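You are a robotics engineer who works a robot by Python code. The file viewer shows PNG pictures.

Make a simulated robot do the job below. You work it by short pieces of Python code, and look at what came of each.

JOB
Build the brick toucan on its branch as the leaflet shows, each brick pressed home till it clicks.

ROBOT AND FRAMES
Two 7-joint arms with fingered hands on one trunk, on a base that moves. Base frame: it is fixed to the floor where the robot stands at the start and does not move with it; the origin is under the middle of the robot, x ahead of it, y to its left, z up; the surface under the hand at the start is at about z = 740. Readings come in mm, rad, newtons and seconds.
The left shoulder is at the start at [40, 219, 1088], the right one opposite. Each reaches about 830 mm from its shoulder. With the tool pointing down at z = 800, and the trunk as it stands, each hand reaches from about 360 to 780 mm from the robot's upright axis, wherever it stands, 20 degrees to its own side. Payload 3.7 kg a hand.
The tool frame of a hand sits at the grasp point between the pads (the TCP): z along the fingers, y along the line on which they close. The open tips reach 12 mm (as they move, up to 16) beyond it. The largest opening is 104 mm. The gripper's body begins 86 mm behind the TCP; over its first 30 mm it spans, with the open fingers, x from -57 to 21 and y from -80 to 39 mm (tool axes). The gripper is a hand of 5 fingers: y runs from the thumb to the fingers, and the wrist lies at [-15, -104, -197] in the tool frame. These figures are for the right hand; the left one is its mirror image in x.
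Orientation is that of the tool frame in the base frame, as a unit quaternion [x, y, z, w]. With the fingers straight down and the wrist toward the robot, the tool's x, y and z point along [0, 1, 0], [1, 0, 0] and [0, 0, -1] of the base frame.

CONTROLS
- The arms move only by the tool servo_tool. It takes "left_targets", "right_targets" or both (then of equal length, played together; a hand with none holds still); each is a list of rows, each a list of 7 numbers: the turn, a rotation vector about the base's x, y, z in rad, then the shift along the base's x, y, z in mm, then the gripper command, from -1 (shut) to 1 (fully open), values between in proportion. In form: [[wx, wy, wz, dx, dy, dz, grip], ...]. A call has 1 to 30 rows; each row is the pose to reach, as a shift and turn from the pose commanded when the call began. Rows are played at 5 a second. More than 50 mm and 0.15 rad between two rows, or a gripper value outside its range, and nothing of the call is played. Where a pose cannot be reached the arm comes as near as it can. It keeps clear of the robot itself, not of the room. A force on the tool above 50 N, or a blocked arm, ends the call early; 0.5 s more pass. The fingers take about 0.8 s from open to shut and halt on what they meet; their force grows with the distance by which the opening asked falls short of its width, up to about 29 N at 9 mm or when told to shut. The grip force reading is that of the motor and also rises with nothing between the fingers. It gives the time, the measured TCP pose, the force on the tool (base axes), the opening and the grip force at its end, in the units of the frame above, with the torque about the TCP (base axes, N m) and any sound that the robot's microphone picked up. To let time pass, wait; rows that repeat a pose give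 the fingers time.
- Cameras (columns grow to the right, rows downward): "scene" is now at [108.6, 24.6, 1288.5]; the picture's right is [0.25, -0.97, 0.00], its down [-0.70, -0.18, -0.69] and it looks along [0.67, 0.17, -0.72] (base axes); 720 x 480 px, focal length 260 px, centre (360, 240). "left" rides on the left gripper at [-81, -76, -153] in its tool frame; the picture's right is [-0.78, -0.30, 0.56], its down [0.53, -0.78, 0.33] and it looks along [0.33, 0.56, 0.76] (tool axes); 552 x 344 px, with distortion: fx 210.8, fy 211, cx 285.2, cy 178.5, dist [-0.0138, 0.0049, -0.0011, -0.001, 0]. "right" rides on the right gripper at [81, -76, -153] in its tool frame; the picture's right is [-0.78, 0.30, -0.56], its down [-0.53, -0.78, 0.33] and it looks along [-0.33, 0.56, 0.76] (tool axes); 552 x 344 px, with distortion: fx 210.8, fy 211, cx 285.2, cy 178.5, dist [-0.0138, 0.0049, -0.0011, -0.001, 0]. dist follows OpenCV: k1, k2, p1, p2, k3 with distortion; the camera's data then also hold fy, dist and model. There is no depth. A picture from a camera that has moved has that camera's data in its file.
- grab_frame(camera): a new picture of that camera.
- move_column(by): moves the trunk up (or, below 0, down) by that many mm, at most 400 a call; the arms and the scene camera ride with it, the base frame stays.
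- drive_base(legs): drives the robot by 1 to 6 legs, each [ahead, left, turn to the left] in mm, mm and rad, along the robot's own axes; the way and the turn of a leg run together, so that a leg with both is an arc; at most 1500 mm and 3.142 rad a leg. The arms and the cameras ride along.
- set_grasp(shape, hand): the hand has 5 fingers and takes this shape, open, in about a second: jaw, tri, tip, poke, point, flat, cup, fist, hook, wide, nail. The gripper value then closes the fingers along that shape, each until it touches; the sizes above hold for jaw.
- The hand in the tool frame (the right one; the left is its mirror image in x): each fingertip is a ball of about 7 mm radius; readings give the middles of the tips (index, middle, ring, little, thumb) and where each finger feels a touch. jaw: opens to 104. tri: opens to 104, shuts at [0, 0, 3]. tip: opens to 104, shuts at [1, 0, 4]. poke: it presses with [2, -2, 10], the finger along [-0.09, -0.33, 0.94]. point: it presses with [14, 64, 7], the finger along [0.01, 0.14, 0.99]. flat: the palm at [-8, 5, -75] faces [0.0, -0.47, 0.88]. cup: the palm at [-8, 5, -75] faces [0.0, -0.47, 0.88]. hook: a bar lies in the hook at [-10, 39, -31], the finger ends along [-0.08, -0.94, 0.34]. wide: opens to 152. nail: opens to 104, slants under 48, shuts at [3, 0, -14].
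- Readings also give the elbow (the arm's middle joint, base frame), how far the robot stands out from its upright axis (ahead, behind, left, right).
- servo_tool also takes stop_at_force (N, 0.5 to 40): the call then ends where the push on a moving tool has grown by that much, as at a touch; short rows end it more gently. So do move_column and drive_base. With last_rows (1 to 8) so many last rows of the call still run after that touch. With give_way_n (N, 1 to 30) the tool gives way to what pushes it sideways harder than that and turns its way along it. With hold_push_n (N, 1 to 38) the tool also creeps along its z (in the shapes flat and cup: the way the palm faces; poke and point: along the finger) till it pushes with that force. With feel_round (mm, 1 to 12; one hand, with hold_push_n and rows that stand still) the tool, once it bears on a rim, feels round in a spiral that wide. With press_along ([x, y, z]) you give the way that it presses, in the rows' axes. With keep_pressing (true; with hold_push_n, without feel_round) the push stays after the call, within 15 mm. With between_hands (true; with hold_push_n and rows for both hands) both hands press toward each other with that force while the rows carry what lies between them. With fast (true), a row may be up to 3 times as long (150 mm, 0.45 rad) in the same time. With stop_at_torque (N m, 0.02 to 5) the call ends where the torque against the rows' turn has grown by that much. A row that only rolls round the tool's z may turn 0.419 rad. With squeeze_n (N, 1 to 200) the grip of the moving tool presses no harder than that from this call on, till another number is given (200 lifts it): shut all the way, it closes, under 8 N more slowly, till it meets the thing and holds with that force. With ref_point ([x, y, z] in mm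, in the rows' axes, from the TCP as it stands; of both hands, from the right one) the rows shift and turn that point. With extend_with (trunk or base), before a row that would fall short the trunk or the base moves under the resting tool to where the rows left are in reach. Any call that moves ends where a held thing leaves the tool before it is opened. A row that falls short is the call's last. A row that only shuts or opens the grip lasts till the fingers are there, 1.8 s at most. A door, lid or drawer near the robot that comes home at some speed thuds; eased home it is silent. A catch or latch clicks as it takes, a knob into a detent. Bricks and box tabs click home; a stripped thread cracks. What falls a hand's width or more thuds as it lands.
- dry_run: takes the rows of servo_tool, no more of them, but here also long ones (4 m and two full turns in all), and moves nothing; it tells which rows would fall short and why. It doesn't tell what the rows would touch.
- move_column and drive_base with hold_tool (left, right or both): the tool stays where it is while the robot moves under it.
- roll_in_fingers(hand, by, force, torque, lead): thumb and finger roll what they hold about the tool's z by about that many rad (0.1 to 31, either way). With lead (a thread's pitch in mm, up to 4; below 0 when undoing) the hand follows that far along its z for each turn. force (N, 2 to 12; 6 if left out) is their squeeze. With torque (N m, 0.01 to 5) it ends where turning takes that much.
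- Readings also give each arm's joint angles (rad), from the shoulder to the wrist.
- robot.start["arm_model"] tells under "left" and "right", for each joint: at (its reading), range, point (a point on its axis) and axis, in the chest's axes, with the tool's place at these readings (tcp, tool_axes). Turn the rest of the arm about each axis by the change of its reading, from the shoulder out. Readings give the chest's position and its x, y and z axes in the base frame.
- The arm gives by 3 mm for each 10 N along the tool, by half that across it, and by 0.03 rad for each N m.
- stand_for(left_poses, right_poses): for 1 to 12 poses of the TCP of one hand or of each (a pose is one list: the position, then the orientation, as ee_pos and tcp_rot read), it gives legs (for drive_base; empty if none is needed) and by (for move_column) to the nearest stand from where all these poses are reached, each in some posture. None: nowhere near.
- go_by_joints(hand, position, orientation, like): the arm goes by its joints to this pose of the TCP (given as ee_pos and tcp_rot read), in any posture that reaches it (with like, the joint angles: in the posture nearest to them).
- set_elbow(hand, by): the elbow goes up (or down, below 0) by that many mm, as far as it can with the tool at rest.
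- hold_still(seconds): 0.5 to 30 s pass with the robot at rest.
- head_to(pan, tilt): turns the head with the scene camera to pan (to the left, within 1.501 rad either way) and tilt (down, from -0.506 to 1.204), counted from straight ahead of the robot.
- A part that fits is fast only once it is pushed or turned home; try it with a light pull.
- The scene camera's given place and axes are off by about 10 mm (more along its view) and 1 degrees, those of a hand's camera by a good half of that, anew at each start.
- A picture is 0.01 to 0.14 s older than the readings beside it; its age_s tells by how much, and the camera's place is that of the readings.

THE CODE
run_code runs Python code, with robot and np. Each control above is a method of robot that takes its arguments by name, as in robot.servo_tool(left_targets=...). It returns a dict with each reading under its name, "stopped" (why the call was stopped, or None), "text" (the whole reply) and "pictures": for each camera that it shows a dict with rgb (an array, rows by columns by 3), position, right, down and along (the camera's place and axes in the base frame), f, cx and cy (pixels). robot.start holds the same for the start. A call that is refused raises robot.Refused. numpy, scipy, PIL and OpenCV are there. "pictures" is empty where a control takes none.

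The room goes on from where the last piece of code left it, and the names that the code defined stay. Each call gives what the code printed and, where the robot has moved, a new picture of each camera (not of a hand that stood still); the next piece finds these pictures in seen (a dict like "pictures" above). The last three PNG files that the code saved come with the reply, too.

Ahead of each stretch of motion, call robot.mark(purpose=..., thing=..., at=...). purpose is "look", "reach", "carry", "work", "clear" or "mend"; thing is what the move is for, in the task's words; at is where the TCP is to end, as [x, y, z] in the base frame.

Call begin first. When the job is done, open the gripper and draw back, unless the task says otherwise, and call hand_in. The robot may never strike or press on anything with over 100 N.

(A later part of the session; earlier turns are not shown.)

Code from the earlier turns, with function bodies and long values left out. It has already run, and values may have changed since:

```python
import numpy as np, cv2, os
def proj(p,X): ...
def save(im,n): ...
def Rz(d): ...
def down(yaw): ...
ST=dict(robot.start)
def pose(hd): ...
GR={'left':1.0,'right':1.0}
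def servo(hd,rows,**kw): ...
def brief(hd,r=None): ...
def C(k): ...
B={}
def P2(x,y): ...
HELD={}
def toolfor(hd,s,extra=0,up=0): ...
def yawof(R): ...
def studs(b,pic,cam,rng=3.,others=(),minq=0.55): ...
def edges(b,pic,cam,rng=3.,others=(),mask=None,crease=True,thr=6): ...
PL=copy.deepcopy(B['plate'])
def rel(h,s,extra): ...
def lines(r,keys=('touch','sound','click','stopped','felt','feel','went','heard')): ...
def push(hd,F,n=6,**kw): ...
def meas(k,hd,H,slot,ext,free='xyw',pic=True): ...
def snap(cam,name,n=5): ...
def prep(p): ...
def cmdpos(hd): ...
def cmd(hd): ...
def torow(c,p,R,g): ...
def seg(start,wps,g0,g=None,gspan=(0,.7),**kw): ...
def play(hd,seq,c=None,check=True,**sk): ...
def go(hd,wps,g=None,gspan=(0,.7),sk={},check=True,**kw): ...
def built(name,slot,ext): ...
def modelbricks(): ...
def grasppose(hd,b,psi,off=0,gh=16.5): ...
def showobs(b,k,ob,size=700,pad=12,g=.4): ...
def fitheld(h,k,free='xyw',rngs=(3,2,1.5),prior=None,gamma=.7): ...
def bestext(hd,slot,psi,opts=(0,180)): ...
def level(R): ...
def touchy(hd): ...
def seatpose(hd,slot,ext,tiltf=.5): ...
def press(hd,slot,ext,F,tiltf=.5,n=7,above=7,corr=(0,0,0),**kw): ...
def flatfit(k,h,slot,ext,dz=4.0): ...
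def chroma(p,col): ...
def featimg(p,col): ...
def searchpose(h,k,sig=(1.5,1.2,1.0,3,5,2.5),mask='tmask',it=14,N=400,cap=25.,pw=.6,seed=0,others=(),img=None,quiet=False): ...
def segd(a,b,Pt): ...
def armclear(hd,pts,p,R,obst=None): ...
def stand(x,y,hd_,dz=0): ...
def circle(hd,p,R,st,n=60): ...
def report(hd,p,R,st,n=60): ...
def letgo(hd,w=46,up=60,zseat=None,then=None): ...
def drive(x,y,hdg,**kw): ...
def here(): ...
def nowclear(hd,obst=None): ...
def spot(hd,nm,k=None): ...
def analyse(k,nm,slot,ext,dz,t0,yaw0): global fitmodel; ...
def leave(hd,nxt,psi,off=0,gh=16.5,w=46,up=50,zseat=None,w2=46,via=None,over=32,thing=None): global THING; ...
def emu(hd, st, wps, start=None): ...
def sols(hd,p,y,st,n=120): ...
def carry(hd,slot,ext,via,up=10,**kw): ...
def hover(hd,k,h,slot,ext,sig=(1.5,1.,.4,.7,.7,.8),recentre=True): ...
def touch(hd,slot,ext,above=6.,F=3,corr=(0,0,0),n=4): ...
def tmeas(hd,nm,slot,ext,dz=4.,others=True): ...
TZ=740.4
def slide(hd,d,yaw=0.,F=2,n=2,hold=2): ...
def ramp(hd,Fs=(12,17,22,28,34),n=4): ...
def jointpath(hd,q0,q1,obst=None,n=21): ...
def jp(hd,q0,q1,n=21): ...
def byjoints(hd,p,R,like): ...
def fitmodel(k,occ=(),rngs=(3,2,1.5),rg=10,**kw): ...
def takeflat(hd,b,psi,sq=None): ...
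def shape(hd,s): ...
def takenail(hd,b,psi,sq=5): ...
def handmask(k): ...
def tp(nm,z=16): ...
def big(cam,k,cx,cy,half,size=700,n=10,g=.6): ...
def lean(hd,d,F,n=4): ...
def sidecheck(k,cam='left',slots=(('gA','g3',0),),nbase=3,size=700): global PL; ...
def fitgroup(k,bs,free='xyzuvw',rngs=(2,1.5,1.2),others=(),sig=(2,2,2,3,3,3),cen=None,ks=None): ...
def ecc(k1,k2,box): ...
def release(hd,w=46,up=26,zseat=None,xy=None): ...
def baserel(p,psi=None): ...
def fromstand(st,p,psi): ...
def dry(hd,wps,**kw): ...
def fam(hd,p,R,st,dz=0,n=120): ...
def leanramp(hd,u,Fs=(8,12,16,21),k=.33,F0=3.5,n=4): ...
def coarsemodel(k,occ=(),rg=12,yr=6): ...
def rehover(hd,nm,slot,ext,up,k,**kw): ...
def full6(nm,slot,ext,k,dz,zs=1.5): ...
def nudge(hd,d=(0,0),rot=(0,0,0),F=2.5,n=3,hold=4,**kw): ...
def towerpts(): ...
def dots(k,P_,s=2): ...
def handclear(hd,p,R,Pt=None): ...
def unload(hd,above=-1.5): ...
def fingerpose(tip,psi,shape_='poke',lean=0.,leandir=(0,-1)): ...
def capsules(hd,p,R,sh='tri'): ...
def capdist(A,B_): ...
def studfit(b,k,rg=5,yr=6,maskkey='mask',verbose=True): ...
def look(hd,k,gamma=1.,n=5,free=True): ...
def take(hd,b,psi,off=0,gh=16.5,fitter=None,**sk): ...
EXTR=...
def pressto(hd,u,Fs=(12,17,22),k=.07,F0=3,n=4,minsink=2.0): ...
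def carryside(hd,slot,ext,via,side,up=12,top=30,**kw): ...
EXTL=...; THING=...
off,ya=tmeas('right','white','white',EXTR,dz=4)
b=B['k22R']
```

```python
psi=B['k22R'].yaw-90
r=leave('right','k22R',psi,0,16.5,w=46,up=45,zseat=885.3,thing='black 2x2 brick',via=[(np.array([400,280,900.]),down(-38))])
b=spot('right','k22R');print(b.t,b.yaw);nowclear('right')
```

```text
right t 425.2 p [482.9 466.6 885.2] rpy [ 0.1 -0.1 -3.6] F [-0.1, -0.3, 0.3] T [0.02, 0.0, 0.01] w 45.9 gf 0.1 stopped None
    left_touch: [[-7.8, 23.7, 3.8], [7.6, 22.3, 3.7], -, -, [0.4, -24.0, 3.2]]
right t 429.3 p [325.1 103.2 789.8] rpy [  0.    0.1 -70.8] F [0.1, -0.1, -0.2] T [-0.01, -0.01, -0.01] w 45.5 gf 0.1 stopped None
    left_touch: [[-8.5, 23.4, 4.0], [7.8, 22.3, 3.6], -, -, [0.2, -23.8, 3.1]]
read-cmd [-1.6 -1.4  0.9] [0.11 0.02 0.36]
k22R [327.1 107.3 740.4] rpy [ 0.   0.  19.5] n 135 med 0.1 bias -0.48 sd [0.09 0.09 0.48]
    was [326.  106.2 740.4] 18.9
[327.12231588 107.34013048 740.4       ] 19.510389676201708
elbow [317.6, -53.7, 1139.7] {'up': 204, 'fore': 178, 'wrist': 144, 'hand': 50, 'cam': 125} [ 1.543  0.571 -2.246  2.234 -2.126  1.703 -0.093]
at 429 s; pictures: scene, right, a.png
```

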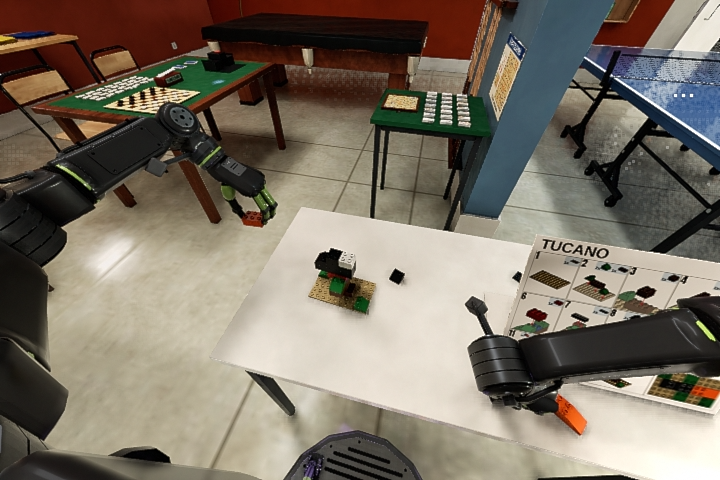

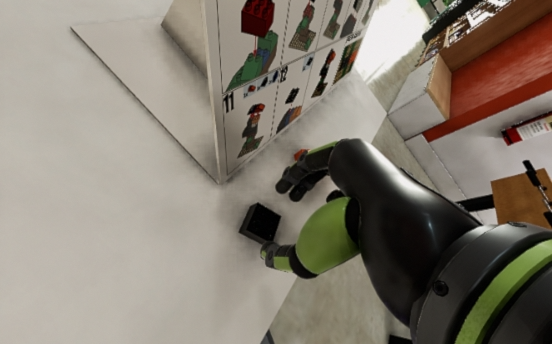

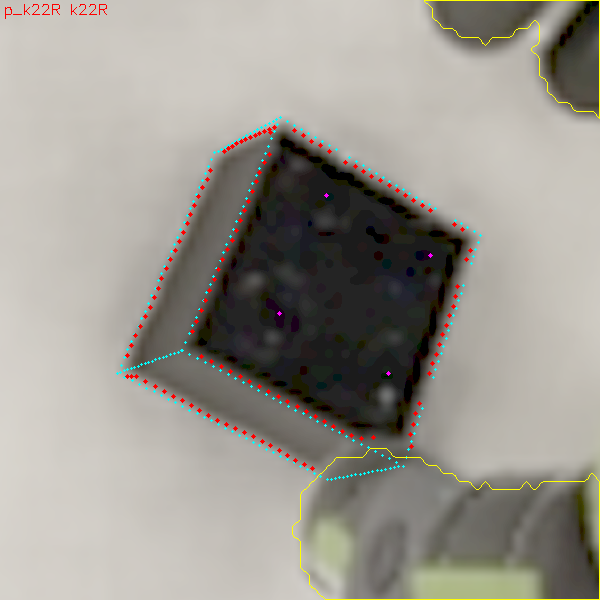

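```python
B['k22R']=b;psi=b.yaw-90
H=take('right',b,psi,0,16.5,squeeze_n=20);print(HELD['right'][1])
if H is not None and ST['right_width']>18 and ST['right_finger_force']>12:
    c=cmd('right');EXTR=bestext('right','k22b',0,(0,90,180,270));pS,RS=toolfor('right','k22b',EXTR,0);print(EXTR,pS,yawof(RS))
    robot.mark(purpose='carry',thing=THING,at=pS.tolist())
    r=go('right',[(c[0]+[0,0,50],c[1]),(np.array([365,165,885.]),down(-58))],vmax=36,acc=12,blend=25);nowclear('right')
    THING='orange 2x3 brick';PL.set(483,481,TZ,-93)
    r=carry('left','or23',EXTL,[(np.array([490,540,945.]),down(-91))],up=12,top=28,blend=14)
    look('left','o_or23',n=8);h=hover('left','o_or23',B['or23'],'or23',EXTL);nowclear('left',towerpts())
```

```text
right t 431.2 p [327.8 105.9 758.8] rpy [ -0.1   0.1 -70.4] F [0.2, -0.6, -0.4] T [0.02, 0.01, -0.02] w 45.5 gf 0.0 stopped None
    left_touch: [[-7.6, 23.0, 4.5], [7.4, 23.0, 3.8], -, -, [0.2, -24.3, 3.1]]
read-cmd [0.2 0.7 1.9] [0.09 0.13 0.07]
k22R [326.1 106.7 739.3] rpy [ 0.   0.  19.2] n 130 med 0.05 bias -0.48 sd [0.09 0.11 0.54]
k22R in tool [-0.9 -1.9 17.6] rot [-0.  -0.  -0.4]
right t 432.5 p [327.9 105.8 759. ] rpy [ -0.1   0.1 -70.4] F [0.0, 0.1, 0.0] T [0.01, 0.0, 0.02] w 25.9 gf 20.4 stopped None
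    left_touch: [[-7.6, 22.6, 4.8], [8.3, 23.0, 3.7], -, -, [-0.5, -23.5, 2.7]]
    right_touch: [[9.1, 13.4, 3.7], [-8.6, 14.2, 4.6], -, -, [0.5, -17.7, 3.0]]
[-0.90643788 -2.2        17.64526643]
180 [485.60082758 495.48989786 904.07758686] [ 0.5  -0.22 -3.15]
right t 434.8 p [366.9 165.7 885.6] rpy [ -0.1  -0.2 -58. ] F [-0.2, 0.1, -0.1] T [0.0, 0.02, 0.02] w 22.5 gf 20.0 stopped None
    left_touch: [[-7.8, 23.0, 3.7], [9.5, 22.0, 4.1], -, -, [0.0, -23.7, 2.9]]
    right_touch: [[8.1, 12.5, 3.9], [-9.5, 14.7, 3.9], -, -, [-1.3, -18.0, 2.4]]
elbow [327.4, -24.4, 1202.4] {'up': 230, 'fore': 208, 'wrist': 188, 'hand': 66, 'cam': 201} [ 1.751  0.469 -2.046  2.255 -1.918  1.78  -0.337]
left t 437.4 p [482.4 455.8 915.1] rpy [  0.1  -0.3 -93. ] F [0.3, -0.3, -0.2] T [0.04, -0.02, 0.0] w 38.7 gf 21.9 stopped None
    left_touch: [[-8.7, 23.4, 4.0], [9.0, 22.8, 3.4], -, -, [-0.2, -24.9, 2.7]]
    right_touch: [[8.7, 13.0, 2.5], [-7.0, 13.2, 3.0], -, -, [0.6, -18.1, 3.0]]
read-cmd [ 0.2  0.6 -1.2] [-0.35 -0.11  0.02]
search [ 0.1  1.1  0.  -0.1 -0.6  0. ] score [297.3] from [277.5] or23 in tool [-0.4 -0.6 16.5] rot [ -0.6  -0.1 -90. ]
or23 [481.9 456.  899.8] rpy [ -0.5  -0.2 -92.8] n 143 med 0.11 bias -0.59 sd [0.08 0.1  0.27]
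or23 in tool [-0.4 -0.9 16.5] rot [ -0.6  -0.1 -89.8]
coarse [-1.0, 2.0, -1.5] model [482.5 483.2 740.7] [0.2, 0.32, -94.02] n 1176 med 0.12 sd [0.14 0.11 0.36 0.05 0.07 0.07 0.07]
  off slot: world [ 1.6 -2.6 12.1] rot [-0.5  0.8  1.1]
elbow [278.3, 752.2, 1108.7] {'up': 309, 'fore': 180, 'wrist': 128, 'hand': 6, 'cam': 172} [ 1.33   0.771 -1.367  1.571  1.906 -1.182 -0.935]
at 437 s; pictures: scene, right, left, a.png
```

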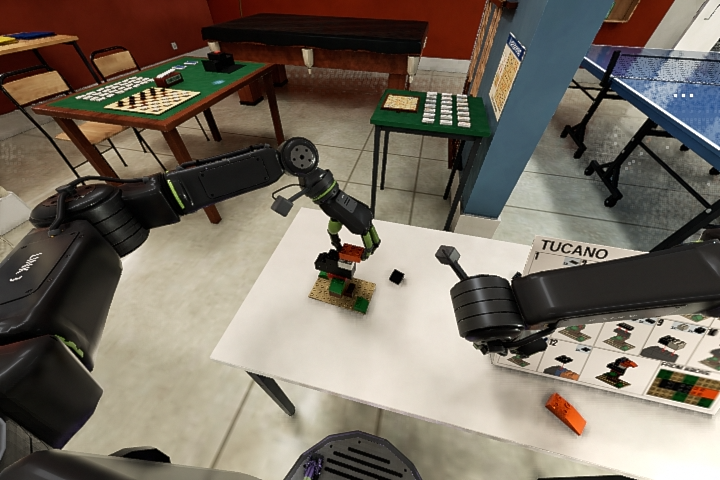

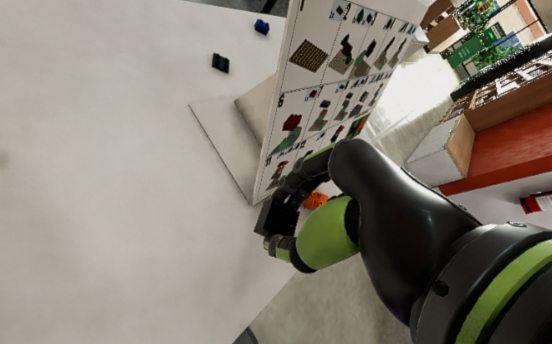

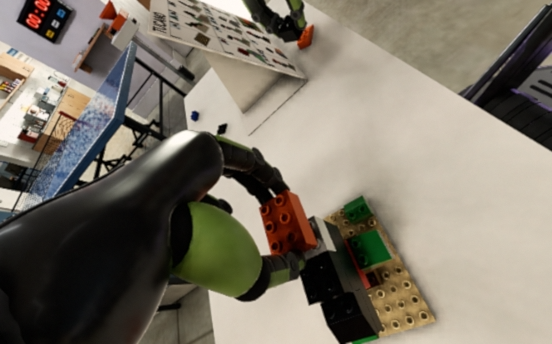

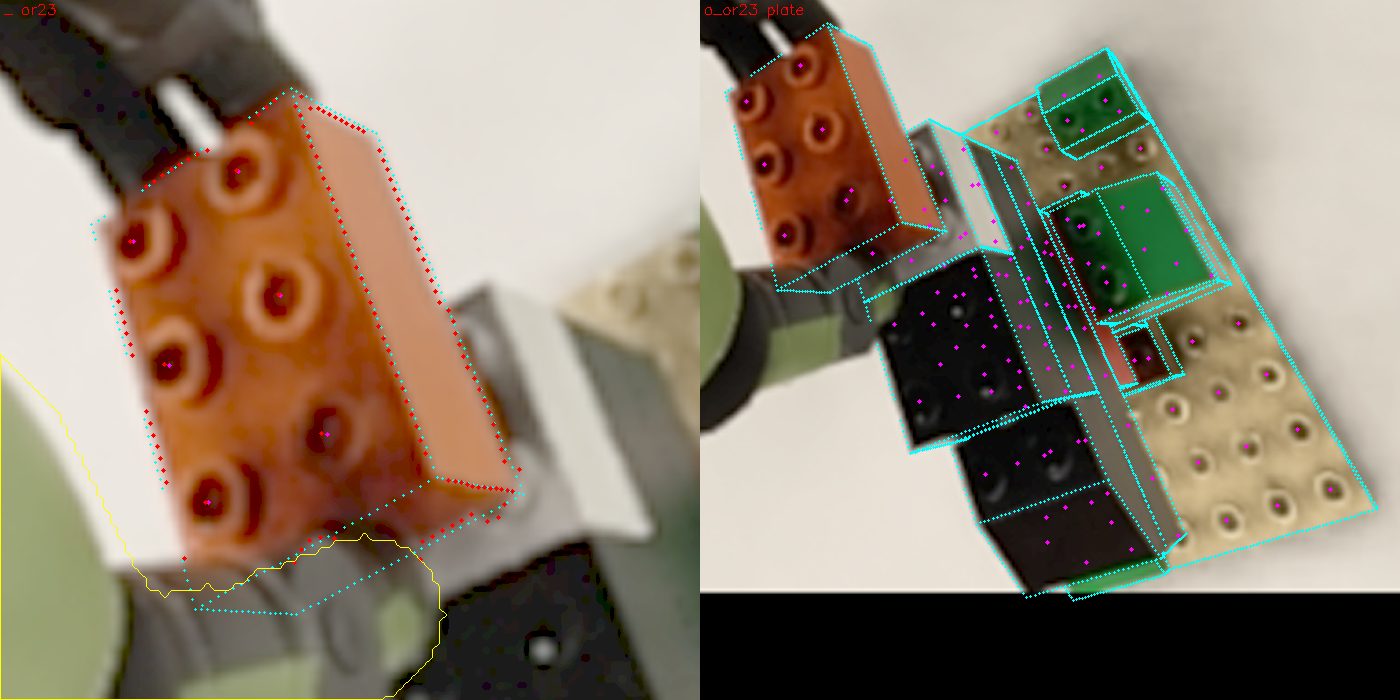

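```python
r=touch('left','or23',EXTL,above=7,F=2.5,corr=(-0.3,0.2,0),n=5)
off,ya=tmeas('left','or23','or23',EXTL,dz=4);print(off,ya,cmd('left')[0],ST['left_mean force'])
```

```text
seat [480.3 457.9 904.2] [  0.    0.  -94.1]
left t 438.3 p [481.1 459.  910.9] rpy [ -0.1   0.1 -94. ] F [-0.5, -0.6, -0.1] T [0.0, -0.01, -0.01] w 38.7 gf 22.1 stopped None
    left_touch: [[-8.3, 22.5, 3.9], [8.8, 23.2, 4.3], -, -, [-0.1, -24.4, 3.0]]
    right_touch: [[9.1, 13.5, 3.7], [-9.0, 13.2, 3.5], -, -, [0.5, -18.5, 3.3]]
left t 439.8 p [481.4 456.9 906.8] rpy [ -0.1   0.1 -94. ] F [0.2, -0.6, 3.5] T [0.02, 0.01, -0.01] w 38.7 gf 21.6 stopped None
    left_touch: [[-8.4, 22.9, 4.1], [8.8, 23.8, 4.1], -, -, [0.3, -24.3, 2.6]]
    right_touch: [[9.4, 12.3, 4.4], [-9.8, 13.9, 4.1], -, -, [0.0, -18.4, 3.0]]
above seat 2.6
coarse [1.0, -2.0, 0.0] model [483.3 481.7 739.2] [0.12, 0.18, -93.84] n 1163 med 0.11 sd [0.13 0.09 0.36 0.05 0.07 0.07 0.07]
t30_or23 off [-0.19  0.12] [-0.07  0.44] yaw -0.3 -0.2 tcp over seat 20.4 or23 in tool [-0.1 -0.8 16.4] rot [  0.2   0.1 -90. ]
[-0.1298405   0.27702088] -0.23186438213020044 [480.08779355 457.81714104 906.33333333] [-0.43, -0.39, 1.5]
at 440 s; pictures: scene, left, a.png
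```

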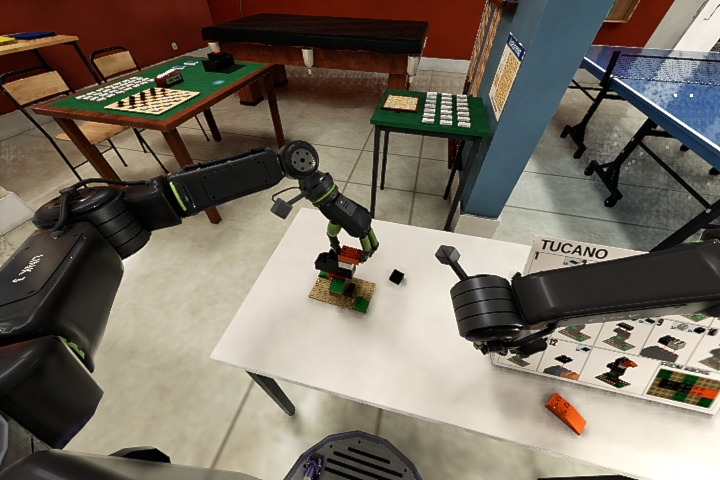

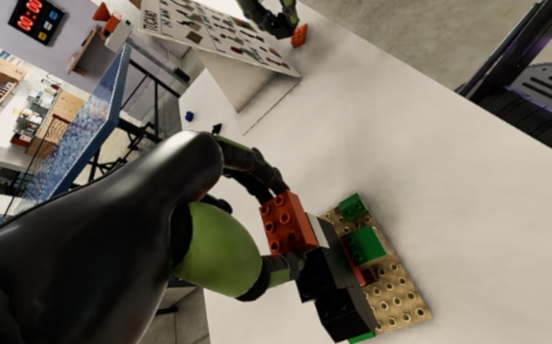

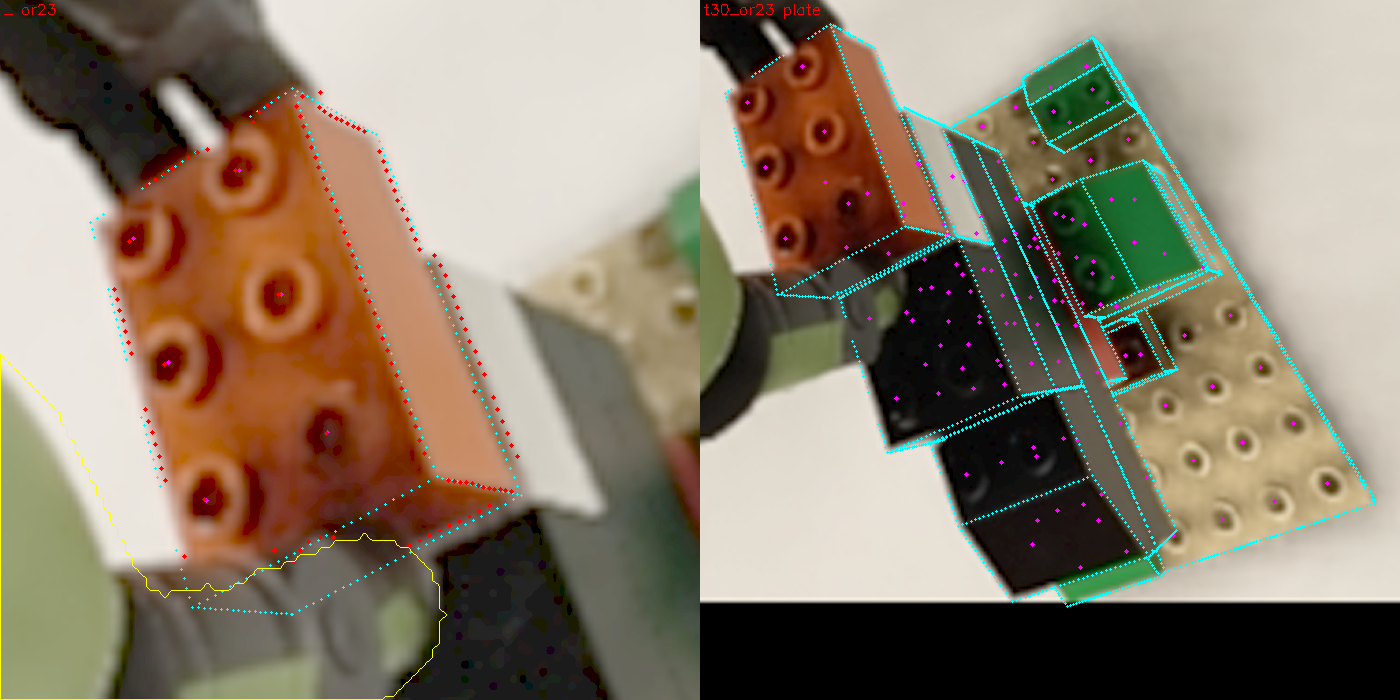

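```python
NAT={'left':np.array([.06,-.10]),'right':np.array([.06,.17])}   # push on the work per newton that the arm adds by itself
def steer(hd,ratio,Fs=(8,12,16,21),F0=2.5,n=4,minsink=2.0,lat0=(0,0)):
    z0=pose(hd)[0][2];ratio=np.array(ratio,float);R=pose(hd)[1][:2,:2];Cm=R@np.diag([1/1.6,1/2.5])@R.T;lat=np.array(lat0,float)
    for F in Fs:
        d=Cm@(ratio*F-(lat+NAT[hd]*(F-F0)));d=np.clip(d,-1.8,1.8)
        rows=[[0,0,0,float(d[0])*min(1,(i+1)/2),float(d[1])*min(1,(i+1)/2),0,GR[hd]] for i in range(n)]
        r=servo(hd,rows,hold_push_n=F);f=np.array(ST[hd+'_force']);mf=np.array(ST.get(hd+'_mean force',f));F0=F
        lat=-(f[:2]+mf[:2]*max(f[2],1)/max(mf[2],1))/2;s=z0-pose(hd)[0][2]
        print('F',F,'shift',d.round(1),'got',f,'mean',mf,'ratio',(lat/max(f[2],1)).round(2),'sunk',round(s,1),'T',ST[hd+'_ft_torque'],r.get('heard',''),r['stopped'] or '')
        if 'heard' in r or r['stopped'] or (F>=15 and s<minsink): break
    return r
r=steer('left',(0,.16))
```

```text
F 8 shift [-0.2  0.7] got [-1.  -1.1  7.7] mean [-0.95 -0.54  6.61] ratio [0.14 0.11] sunk -0.5 T [0.05, 0.01, 0.05]  
F 12 shift [-0.8  0.6] got [ 0.3 -0.7 10.8] mean [-0.4  -0.78 11.01] ratio [0.   0.07] sunk 0.1 T [0.07, -0.01, 0.06]  
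F 16 shift [-0.2  0.9] got [-1.5 -1.8 16.4] mean [-0.95 -1.53 13.04] ratio [0.08 0.11] sunk 4.1 T [0.06, 0.05, 0.08] click
at 443 s; pictures: scene, left
```

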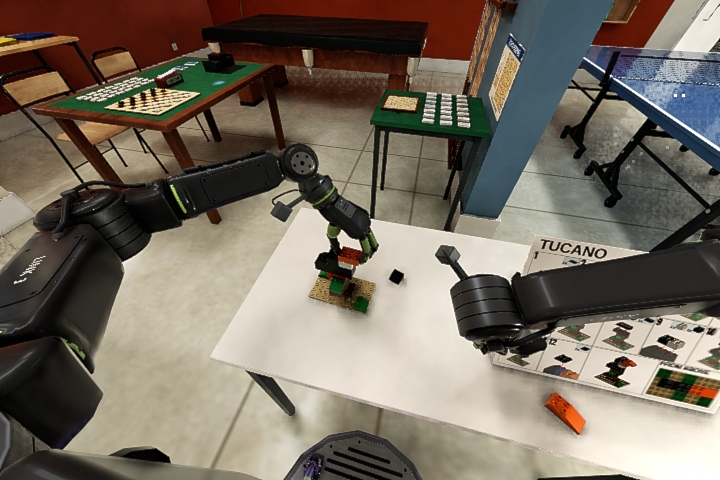

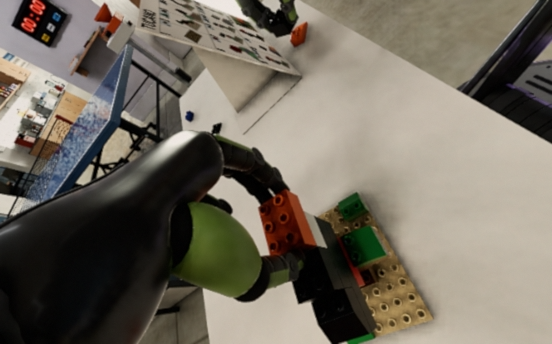

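```python
built('or23','or23',EXTL);PL.set(483,482.5,TZ,-93.8)
r=letgo('left',62,48,zseat=904.5,then=[(np.array([470,700,975.]),down(-60))])
if r is not None and not r['stopped']:
    THING='black 2x2 brick';HELD['right']=(HELD['right'][0],HELD['right'][1]+[0,0,0])
    pS,RS=toolfor('right','k22b',EXTR,0);RS=level(RS);robot.mark(purpose='carry',thing=THING,at=pS.tolist())
    c=cmd('right');sq=seg(c,[(np.array([440,330,950.]),down(-22)),(pS+[0,-20,50],RS),(pS+[0,9,42],RS),(pS+[0,8,12],RS)],-1.,vmax=38,acc=11,blend=9)
    print([(round(s[0][1]-pS[1]),round(s[0][2]-pS[2])) for s in sq[-14:]])
    r=play('right',sq+[sq[-1]],c)
    look('right','o_k22b',n=8);h=hover('right','o_k22b',B['k22R'],'k22b',EXTR)
```

```text
left t 447.7 p [469.8 700.3 974. ] rpy [ -0.1   0.  -60.2] F [-0.6, 0.0, -0.3] T [0.0, -0.01, -0.03] w 61.8 gf 0.1 stopped None
    right_touch: [[8.2, 12.5, 4.1], [-9.2, 14.2, 3.8], -, -, [-0.9, -18.4, 2.7]]
[(-314, -11), (-291, -2), (-262, 9), (-233, 20), (-203, 32), (-174, 43), (-141, 46), (-107, 47), (-74, 48), (-40, 49), (-6, 46), (9, 32), (8, 17), (8, 12)]
right t 451.7 p [487.2 507.2 916.4] rpy [ 0.  0. -4.] F [-0.2, -0.9, -0.2] T [-0.02, 0.01, 0.02] w 21.6 gf 20.0 stopped None
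    right_touch: [[8.7, 13.6, 3.0], [-9.4, 13.9, 3.3], -, -, [0.0, -17.3, 2.3]]
read-cmd [ 0.4 -0.3 -0.6] [ 0.    0.   -0.17]
search [-0.4 -1.6  0.1  0.5 -0.1 -1.6] score [135.8] from [113.4] k22R in tool [-1.4 -3.9 17.8] rot [0.5 0.  1.6]
k22R [482.5 506.3 899.2] rpy [ 0.5  0.  88.2] n 77 med 0.06 bias -0.31 sd [0.23 0.17 0.84]
k22R in tool [-1.5 -4.2 17.8] rot [0.5 0.  2.1]
coarse [0.0, 2.0, 0.0] model [483.2 484.4 738.3] [0.03, 0.53, -93.99] n 1252 med 0.1 sd [0.11 0.14 0.44 0.08 0.07 0.07 0.06]
  off slot: world [-1.5  7.4 13.6] rot [-0.5  0.6  2. ]
at 452 s; pictures: scene, right, left, a.png
```

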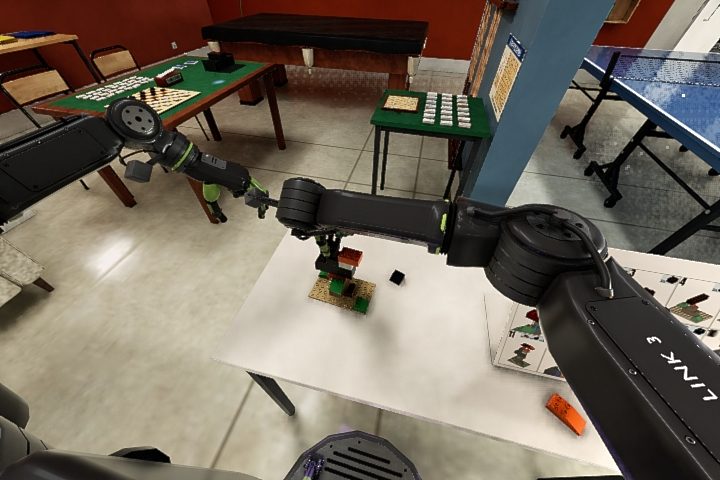

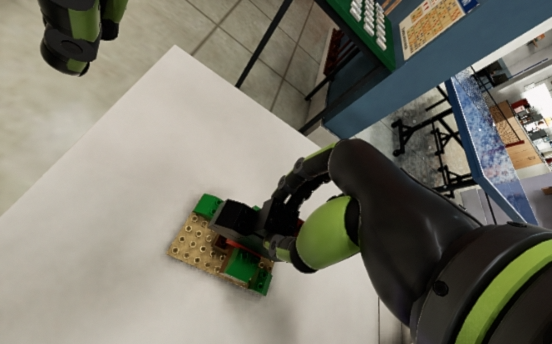

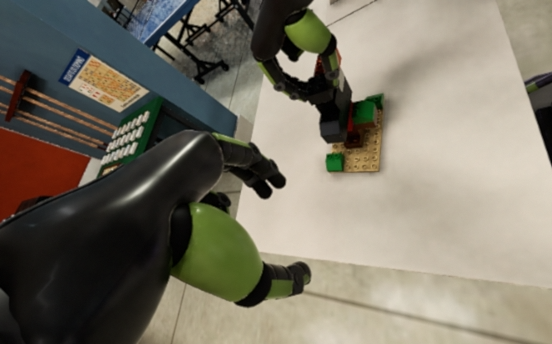

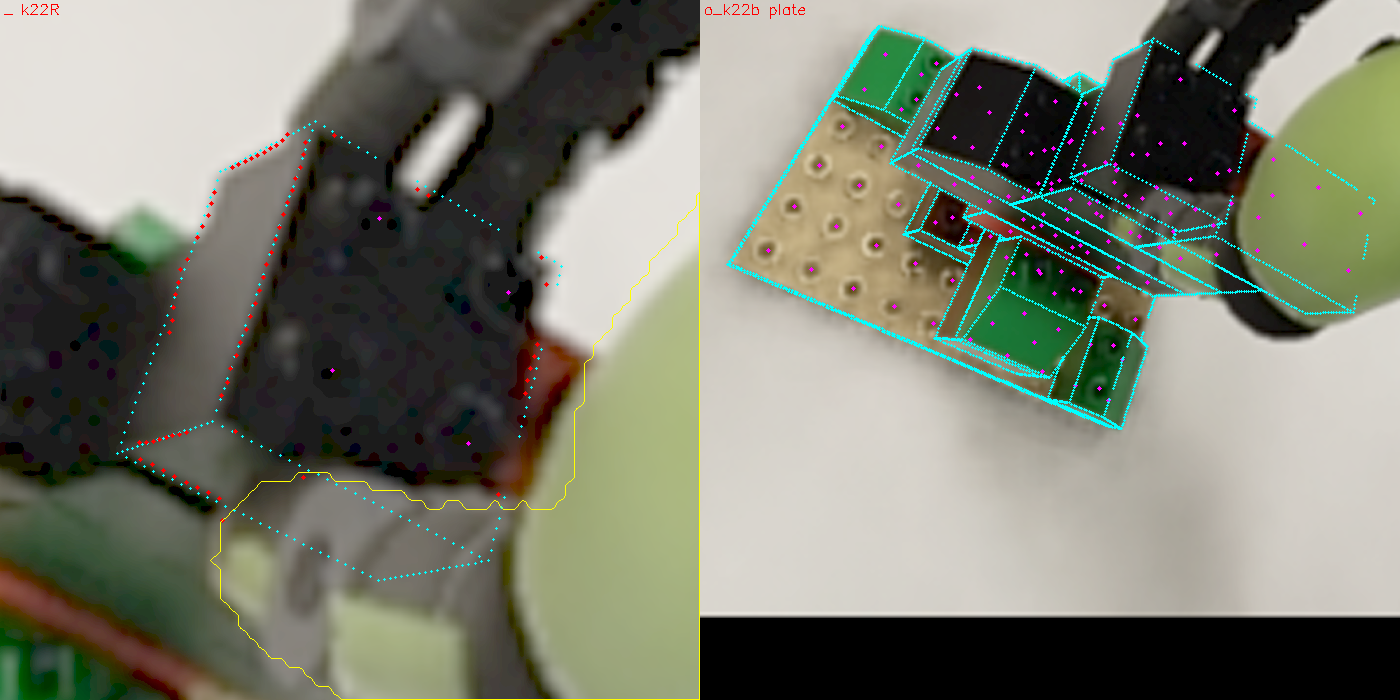

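```python
r=touch('right','k22b',EXTR,above=7.5,F=2.5,corr=(-0.3,0.6,0),n=5)
off,ya=tmeas('right','k22R','k22b',EXTR,dz=4);print(off,ya,cmd('right')[0],ST['right_mean force'])
```

```text
seat [488.  500.6 903.4] [ 0.    0.   -5.85]
right t 452.8 p [487.3 500.1 910.8] rpy [-0.1  0.1 -6. ] F [0.4, 0.1, -0.7] T [-0.01, 0.01, 0.02] w 21.6 gf 19.7 stopped None
    right_touch: [[9.4, 12.8, 4.7], [-8.9, 14.6, 4.1], -, -, [0.2, -17.5, 3.2]]
right t 454.0 p [487.6 501.  909.2] rpy [-0.1  0.2 -6.1] F [0.3, 0.0, 3.2] T [0.01, 0.04, -0.05] w 21.0 gf 20.6 stopped None
    right_touch: [[8.4, 11.9, 3.7], [-8.2, 13.1, 4.2], -, -, [-0.6, -18.7, 2.9]]
above seat 5.8
coarse [-1.0, 0.0, 0.0] model [482.1 484.7 738.9] [-0.06, 0.63, -94.17] n 1265 med 0.09 sd [0.1  0.13 0.4  0.08 0.07 0.07 0.06]
t31_k22R off [0.02 0.59] [-0.07  0.72] yaw 0.9 0.9 tcp over seat 22.9 k22R in tool [-1.7 -4.1 19. ] rot [-0.2 -0.7  2.8]
[-0.02268534  0.65551881] 0.8900646911548069 [486.69595459 500.80653555 907.26666667] [-0.11, 0.46, 1.0]
at 454 s; pictures: scene, right, a.png
```

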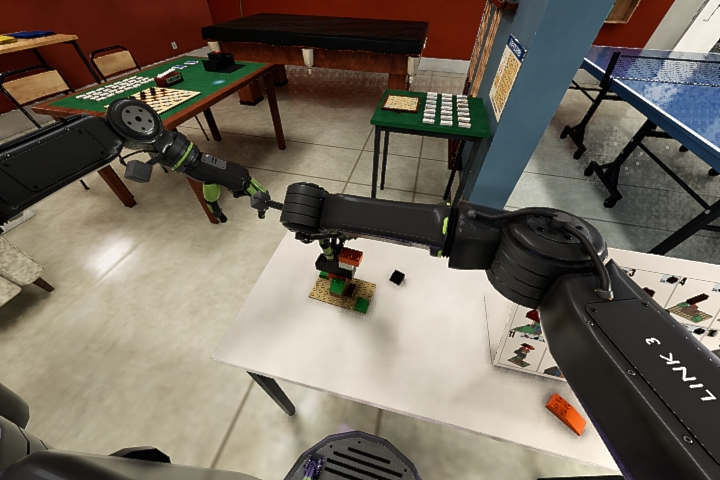

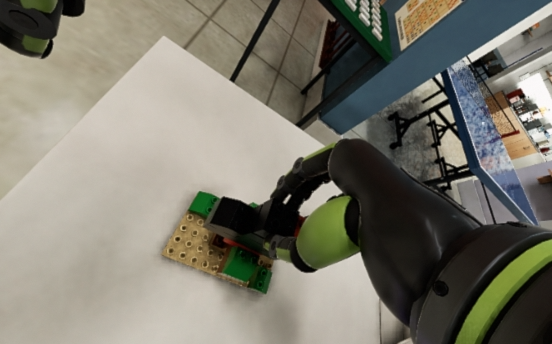

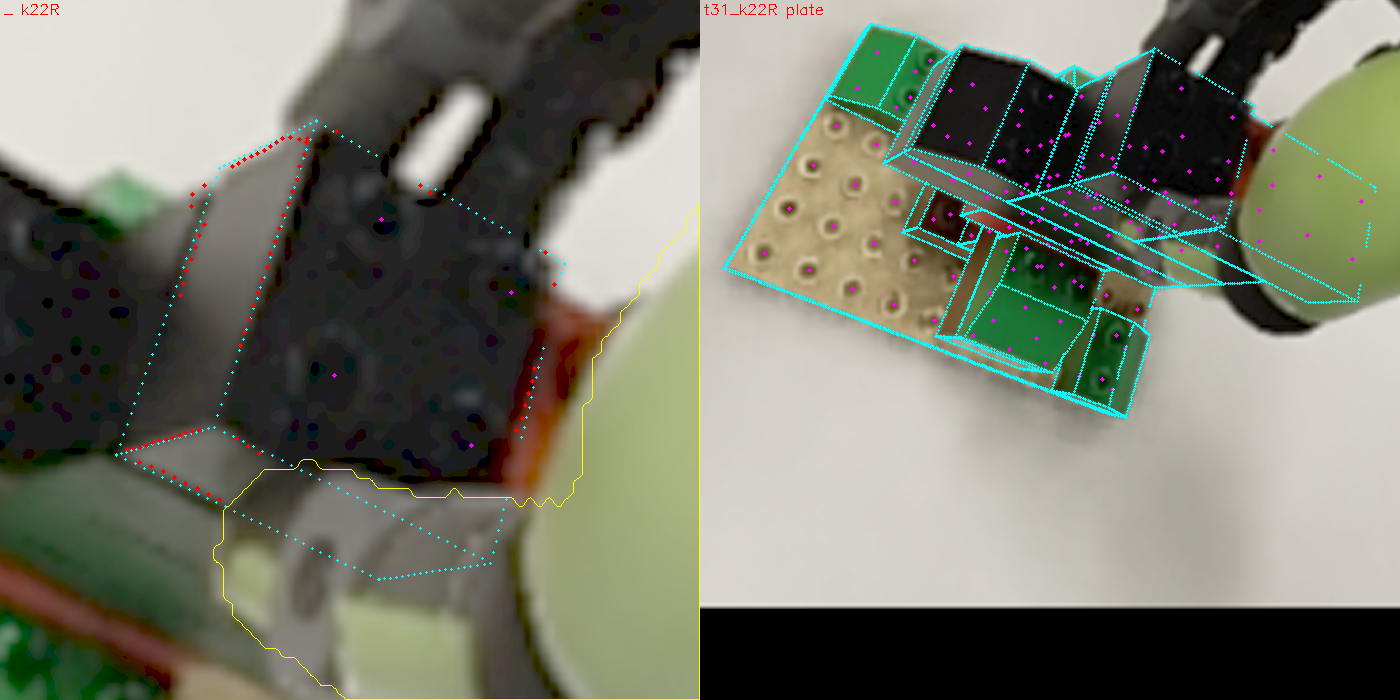

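```python
NAT['right']=np.array([.07,.2])
r=steer('right',(0,-.10),Fs=(7,11,15,20))
```

```text
F 7 shift [-0.2 -1. ] got [0.3 0.2 6.6] mean [0.52 0.69 6.12] ratio [-0.07 -0.07] sunk 1.7 T [0.02, 0.07, -0.08]  
F 11 shift [ 0.  -0.9] got [1.5 2.3 8.5] mean [0.41 1.27 9.29] ratio [-0.11 -0.2 ] sunk 1.9 T [0.05, 0.04, -0.02]  
F 15 shift [ 0.3 -0.3] got [ 0.   1.9 14.4] mean [ 0.08  1.45 12.57] ratio [-0.   -0.12] sunk 5.2 T [0.03, 0.14, -0.09] click
at 457 s; pictures: scene, right
```

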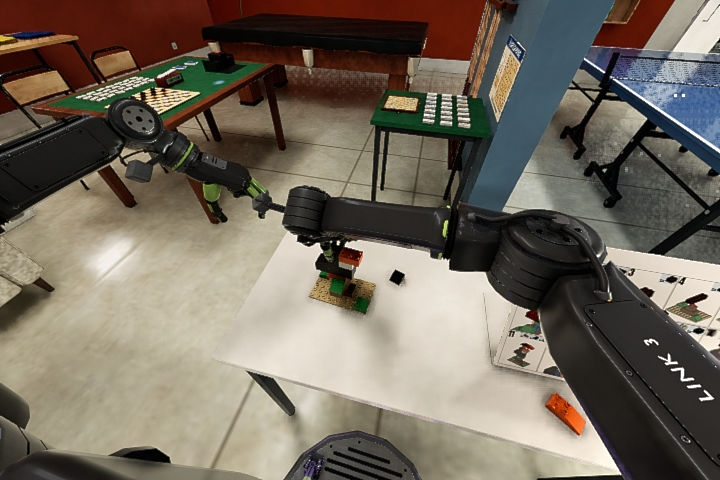

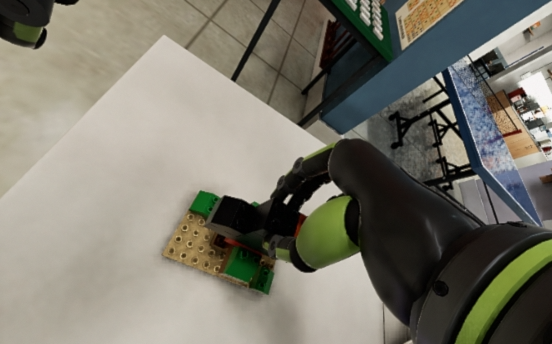

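```python
built('k22R','k22b',EXTR);PL.set(483,483.5,TZ,-94.1);TP=towerpts()
b=B['ksA'];print(b.t,b.yaw);psi=b.yaw-90
gp,R=grasppose('right',b,psi,-3,15.5)
print('R',dry('right',[(np.array([487,499,950.]),down(-6)),(np.array([540,380,930.]),down(35)),(gp+[0,0,80],R),(gp,R)])['text'].split('\n')[0][:250],handclear('right',gp,R,TP))
Q,W=circle('right',gp,R,here(),60);o=np.argsort(W[:,3,2])
for i in (o[np.unique(np.linspace(0,len(o)-1,4).astype(int))] if len(o) else []): print('    ',Q[i].round(2),W[i,3].round(0),{k:round(v) for k,v in armclear('right',W[i],gp,R).items()})
gp,R=grasppose('left',b,psi,-3,15.5);print('L',handclear('left',gp,R,TP))
Q,W=circle('left',gp,R,here(),60);o=np.argsort(W[:,3,2])
for i in (o[np.unique(np.linspace(0,len(o)-1,5).astype(int))] if len(o) else []): print('    ',Q[i].round(2),W[i,3].round(0),{k:round(v) for k,v in armclear('left',W[i],gp,R,TP).items()})
print(ST['left_joint angles'],ST['right_joint angles'])
```

```text
[558.17893728 348.6979013  740.4       ] 159.45485195280196
R right hand would fall short: row 3, 4 (row 3: joint 7 at its end (1 is at the shoulder); short by 40.0 mm and 0.244 rad; another posture of the arm reaches the last pose; with extend_with the robot looks for a place from which the rows are in reach) 72
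     [ 0.86  0.1  -0.85  0.98 -2.07  1.07  2.42] [290.  92. 966.] {'up': 134, 'fore': 44, 'wrist': 88, 'hand': 98, 'cam': 127}
     [ 0.97  0.17 -1.11  0.97 -1.86  0.94  2.48] [305.  73. 990.] {'up': 134, 'fore': 37, 'wrist': 88, 'hand': 98, 'cam': 127}
     [ 1.42  0.14 -2.13  0.97 -0.8   0.47  2.3 ] [ 352.   79. 1105.] {'up': 153, 'fore': 44, 'wrist': 88, 'hand': 98, 'cam': 127}
     [ 1.56  0.01 -2.53  0.97  0.    0.39  1.84] [ 358.  116. 1143.] {'up': 168, 'fore': 59, 'wrist': 88, 'hand': 98, 'cam': 127}
L 54
[1.363, 1.309, -1.276, 1.564, 1.995, -1.223, -0.867] [1.478, -0.244, -1.669, 1.258, -2.281, 1.51, -1.473]
at 457 s; pictures: scene
```

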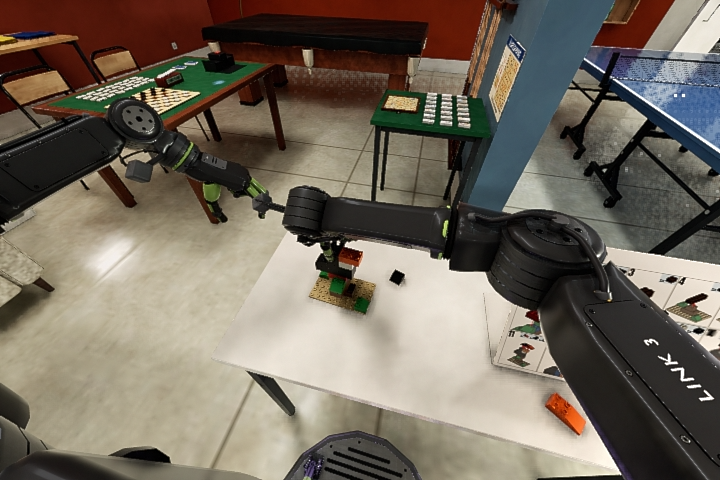

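```python
b12=B['blue12'];print(b12.t,b12.yaw,b12.nx,b12.ny);ps12=b12.yaw-180;b12g=b12.t+[0,0,16]
gA_,RA_=grasppose('left',B['ksA'],B['ksA'].yaw-90,-3,15.5)
for st in [(106,5,33),(108,-10,35),(108,-10,30),(108,10,38),(108,30,40),(108,-20,25)]:
    print(st,'b12',fam('right',b12g,down(ps12),st,68))
    pk=fromstand(st,[660,-130,1060],-35)
    d=dry('right',[(np.array([487,499,960.]),down(-6)),(np.array([440,250,1010.]),down(-30)),(np.array([410,50,1055.]),down(-55)),pk]+[fromstand(st,p_,y_) for p_,y_ in[([710,-150,985],-60),([735,-158,890],-100),(b12g+[0,0,60],ps12),(b12g,ps12)]]);print('    ',pk[0].round(),d['text'].split('\n')[0][:200])
    ch,Rb=stand(*st,68);Q,W=circle('left',gA_,RA_,(ch,Rb),50);o=np.argsort(W[:,3,2])
    for i in (o[np.unique(np.linspace(0,len(o)-1,3).astype(int))] if len(o) else []): print('    L',Q[i].round(2),W[i,3].round(0),min(round(v) for k,v in armclear('left',W[i],gA_,RA_,TP).items()),min(round(v) for k,v in armclear('left',W[i],gA_,RA_).items()))
```

```text
[ 743.4674066  -159.18434224  740.4       ] 63.40864817745688 2 1
(106, 5, 33) b12 1015:-50(q3 -1.0 q6 1.97) 1061:-8(q3 -1.5 q6 1.80) 1093:24(q3 -1.9 q6 1.66) 1129:58(q3 -2.4 q6 1.48) 1136:64(q3 -2.5 q6 1.44) q4 0.92
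     [ 387.  -87. 1060.] every row is in reach
    L [ 0.83  0.03 -1.03  1.16  0.06 -1.59  1.5 ] [228. 334. 951.] 54 96
    L [ 1.23  0.11 -1.73  1.16  0.68 -1.43  1.9 ] [ 263.  383. 1047.] 54 96
    L [ 1.52 -0.03 -2.28  1.16  1.14 -1.15  2.12] [ 299.  359. 1129.] 54 96
(108, -10, 35) b12 1018:-48(q3 -1.0 q6 1.97) 1018:-48(q3 -1.0 q6 1.97) 1022:-46(q3 -1.0 q6 1.95) 1079:11(q3 -1.7 q6 1.74) 1138:69(q3 -2.5 q6 1.44) q4 0.96
     [ 379.  -87. 1060.] every row is in reach
    L [ 0.78 -0.03 -0.9   1.11 -0.06 -1.55  1.38] [221. 303. 942.] 54 96
    L [ 1.2   0.09 -1.67  1.11  0.63 -1.42  1.83] [ 253.  367. 1039.] 54 96
    L [ 1.62 -0.16 -2.53  1.11  1.37 -0.97  2.13] [ 307.  319. 1155.] 54 96
(108, -10, 30) b12 1016:-52(q3 -1.0 q6 1.96) 1028:-39(q3 -1.2 q6 1.92) 1072:2(q3 -1.7 q6 1.75) 1108:39(q3 -2.2 q6 1.57) 1127:55(q3 -2.5 q6 1.46) q4 0.82
     [ 414.  -52. 1060.] every row is in reach
    L [ 0.81  0.12 -0.99  1.22  0.06 -1.6   1.49] [228. 335. 946.] 54 96
    L [ 1.21  0.21 -1.69  1.22  0.66 -1.45  1.9 ] [ 264.  386. 1045.] 54 96
    L [ 1.63 -0.03 -2.49  1.22  1.28 -1.01  2.21] [ 319.  338. 1160.] 54 96
(108, 10, 38) b12 1018:-49(q3 -0.9 q6 1.97) 1021:-47(q3 -0.9 q6 1.96) 1078:11(q3 -1.6 q6 1.74) 1142:74(q3 -2.5 q6 1.44) 1146:77(q3 -2.5 q6 1.41) q4 1.06
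     [ 344. -122. 1060.] every row is in reach
    L [ 0.88 -0.07 -1.11  1.05  0.09 -1.54  1.5 ] [226. 326. 962.] 54 96
    L [ 1.09 -0.02 -1.49  1.05  0.46 -1.48  1.73] [ 242.  359. 1011.] 54 96
    L [ 1.5  -0.15 -2.29  1.05  1.18 -1.13  2.06] [ 288.  346. 1123.] 54 96
(108, 30, 40) b12 1017:-48(q3 -0.8 q6 1.97) 1045:-24(q3 -1.1 q6 1.87) 1093:26(q3 -1.7 q6 1.68) 1120:53(q3 -2.1 q6 1.56) 1149:80(q3 -2.5 q6 1.40) q4 1.11
     [ 315. -149. 1060.] right hand would fall short: row 4, 5 (row 4: joint 3, 6 at its end (1 is at the shoulder); short by 33.0 mm and 0.052 rad; another posture of the arm reaches the last pose; with extend_with the robot
    L [ 0.86 -0.15 -1.1   1.02  0.04 -1.55  1.5 ] [226. 327. 961.] 54 96
    L [ 1.05 -0.1  -1.45  1.02  0.4  -1.5   1.7 ] [ 240.  359. 1003.] 54 96
    L [ 1.34 -0.14 -1.98  1.02  0.91 -1.31  1.96] [ 270.  368. 1078.] 54 96
(108, -20, 25) b12 1022:-48(q3 -1.0 q6 1.92) 1047:-23(q3 -1.5 q6 1.82) 1053:-18(q3 -1.5 q6 1.80) 1097:24(q3 -2.3 q6 1.58) 1102:28(q3 -2.4 q6 1.55) q4 0.60
     [ 450.   -6. 1060.] every row is in reach
    L [ 0.53 -0.08 -0.36  1.32 -0.46 -1.55  1.08] [224. 240. 894.] 54 96
    L [ 1.09  0.36 -1.49  1.32  0.52 -1.53  1.84] [ 258.  391. 1018.] 54 96
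    L [ 1.48  0.26 -2.14  1.32  0.98 -1.25  2.15] [ 304.  384. 1118.] 54 96
at 457 s; pictures: scene
```

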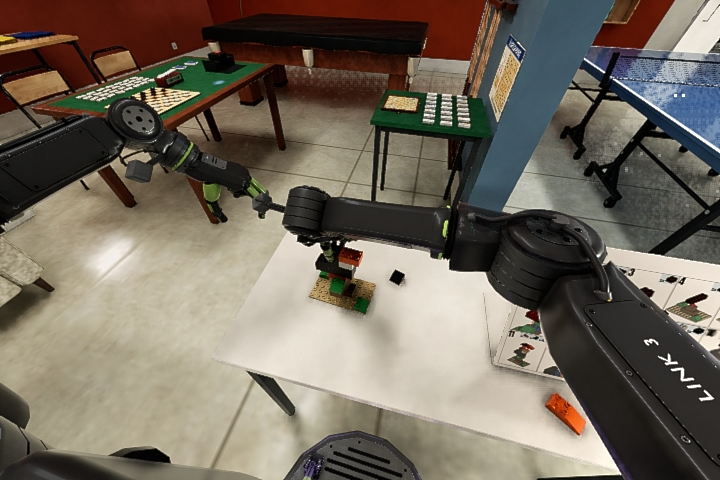

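```python
T_=(108,10,37)
pk=fromstand(T_,[660,-130,1060],-35);print(pk[0].round(),yawof(pk[1]))
brief('right');brief('left');print(cmd('right')[0],cmd('left')[0],GR)
W=[(np.array([487,499,960.]),down(-6)),(np.array([440,250,1010.]),down(-30)),(np.array([410,50,1055.]),down(-55)),pk]
print(dry('right',W)['text'].split('\n')[0])
for p,R in W: print(handclear('right',p,R))
print(fromstand((0,330,0),[0,0,0],0)[0])
# left hand pose in T world
x0,y0,h0=ST['robot x, y, heading'];pl=pose('left')[0];ql=Rz(-np.degrees(h0))@(pl-[x0,y0,0]);print('left rel',ql,'at T',Rz(T_[2])@ql+[T_[0],T_[1],0])
print(B['ksA'].t,B['blue12'].t,B['blue12'].yaw)
```

```text
[ 352. -116. 1060.] [  0.     0.   -72.29]
right t 457.1 p [485.7 500.  904. ] rpy [ 0.2  0.  -5.9] F [0.0, 1.9, 14.4] T [0.03, 0.14, -0.09] w 21.7 gf 20.3 stopped None
left t 457.1 p [470.5 700.1 974.5] rpy [ -0.1   0.  -60.2] F [-0.7, -1.1, 0.4] T [0.01, 0.0, -0.03] w 61.8 gf 0.0 stopped None
[487.16185245 498.75815573 896.16666667] [470.36220085 700.65298845 975.63333333] {'left': 0.1923076923076923, 'right': -1.0}
every row is in reach
321
122
111
173
[-4.04999313 -0.29587501  0.        ]
left rel [471.04209648 372.75986016 974.5       ] at T [259.8584611  591.17947124 974.5       ]
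[558.17893728 348.6979013  740.4       ] [ 743.4674066  -159.18434224  740.4       ] 63.40864817745688
at 457 s; pictures: scene
```

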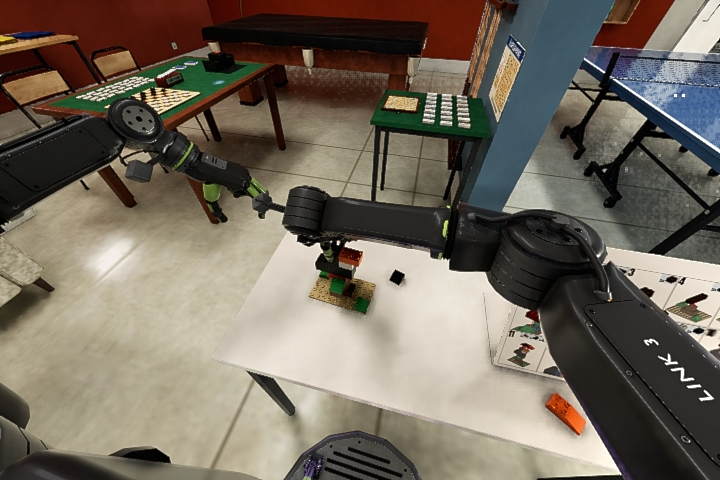

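```python
r=letgo('right',46,50,zseat=905.5,then=W[1:])
nowclear('right')
s=snap('scene','s_after10',8)
cam=C('s_after10');uv=proj(cam,np.array([483,484,830.]));print(uv)
save(big('scene','s_after10',uv[0],uv[1],60),'a.png')
```

```text
right t 464.4 p [ 351.9 -115.8 1061. ] rpy [  0.    0.  -72.3] F [0.1, 0.0, -0.7] T [0.0, 0.0, 0.04] w 45.5 gf 0.0 stopped None
elbow [84.6, -203.5, 1193.9] {'up': 434, 'fore': 303, 'wrist': 262, 'hand': 173, 'cam': 231} [ 2.309  1.457 -1.983  2.217 -1.951  2.007 -1.323]
[341.19259649 270.75770995]
at 464 s; pictures: scene, right, a.png
```

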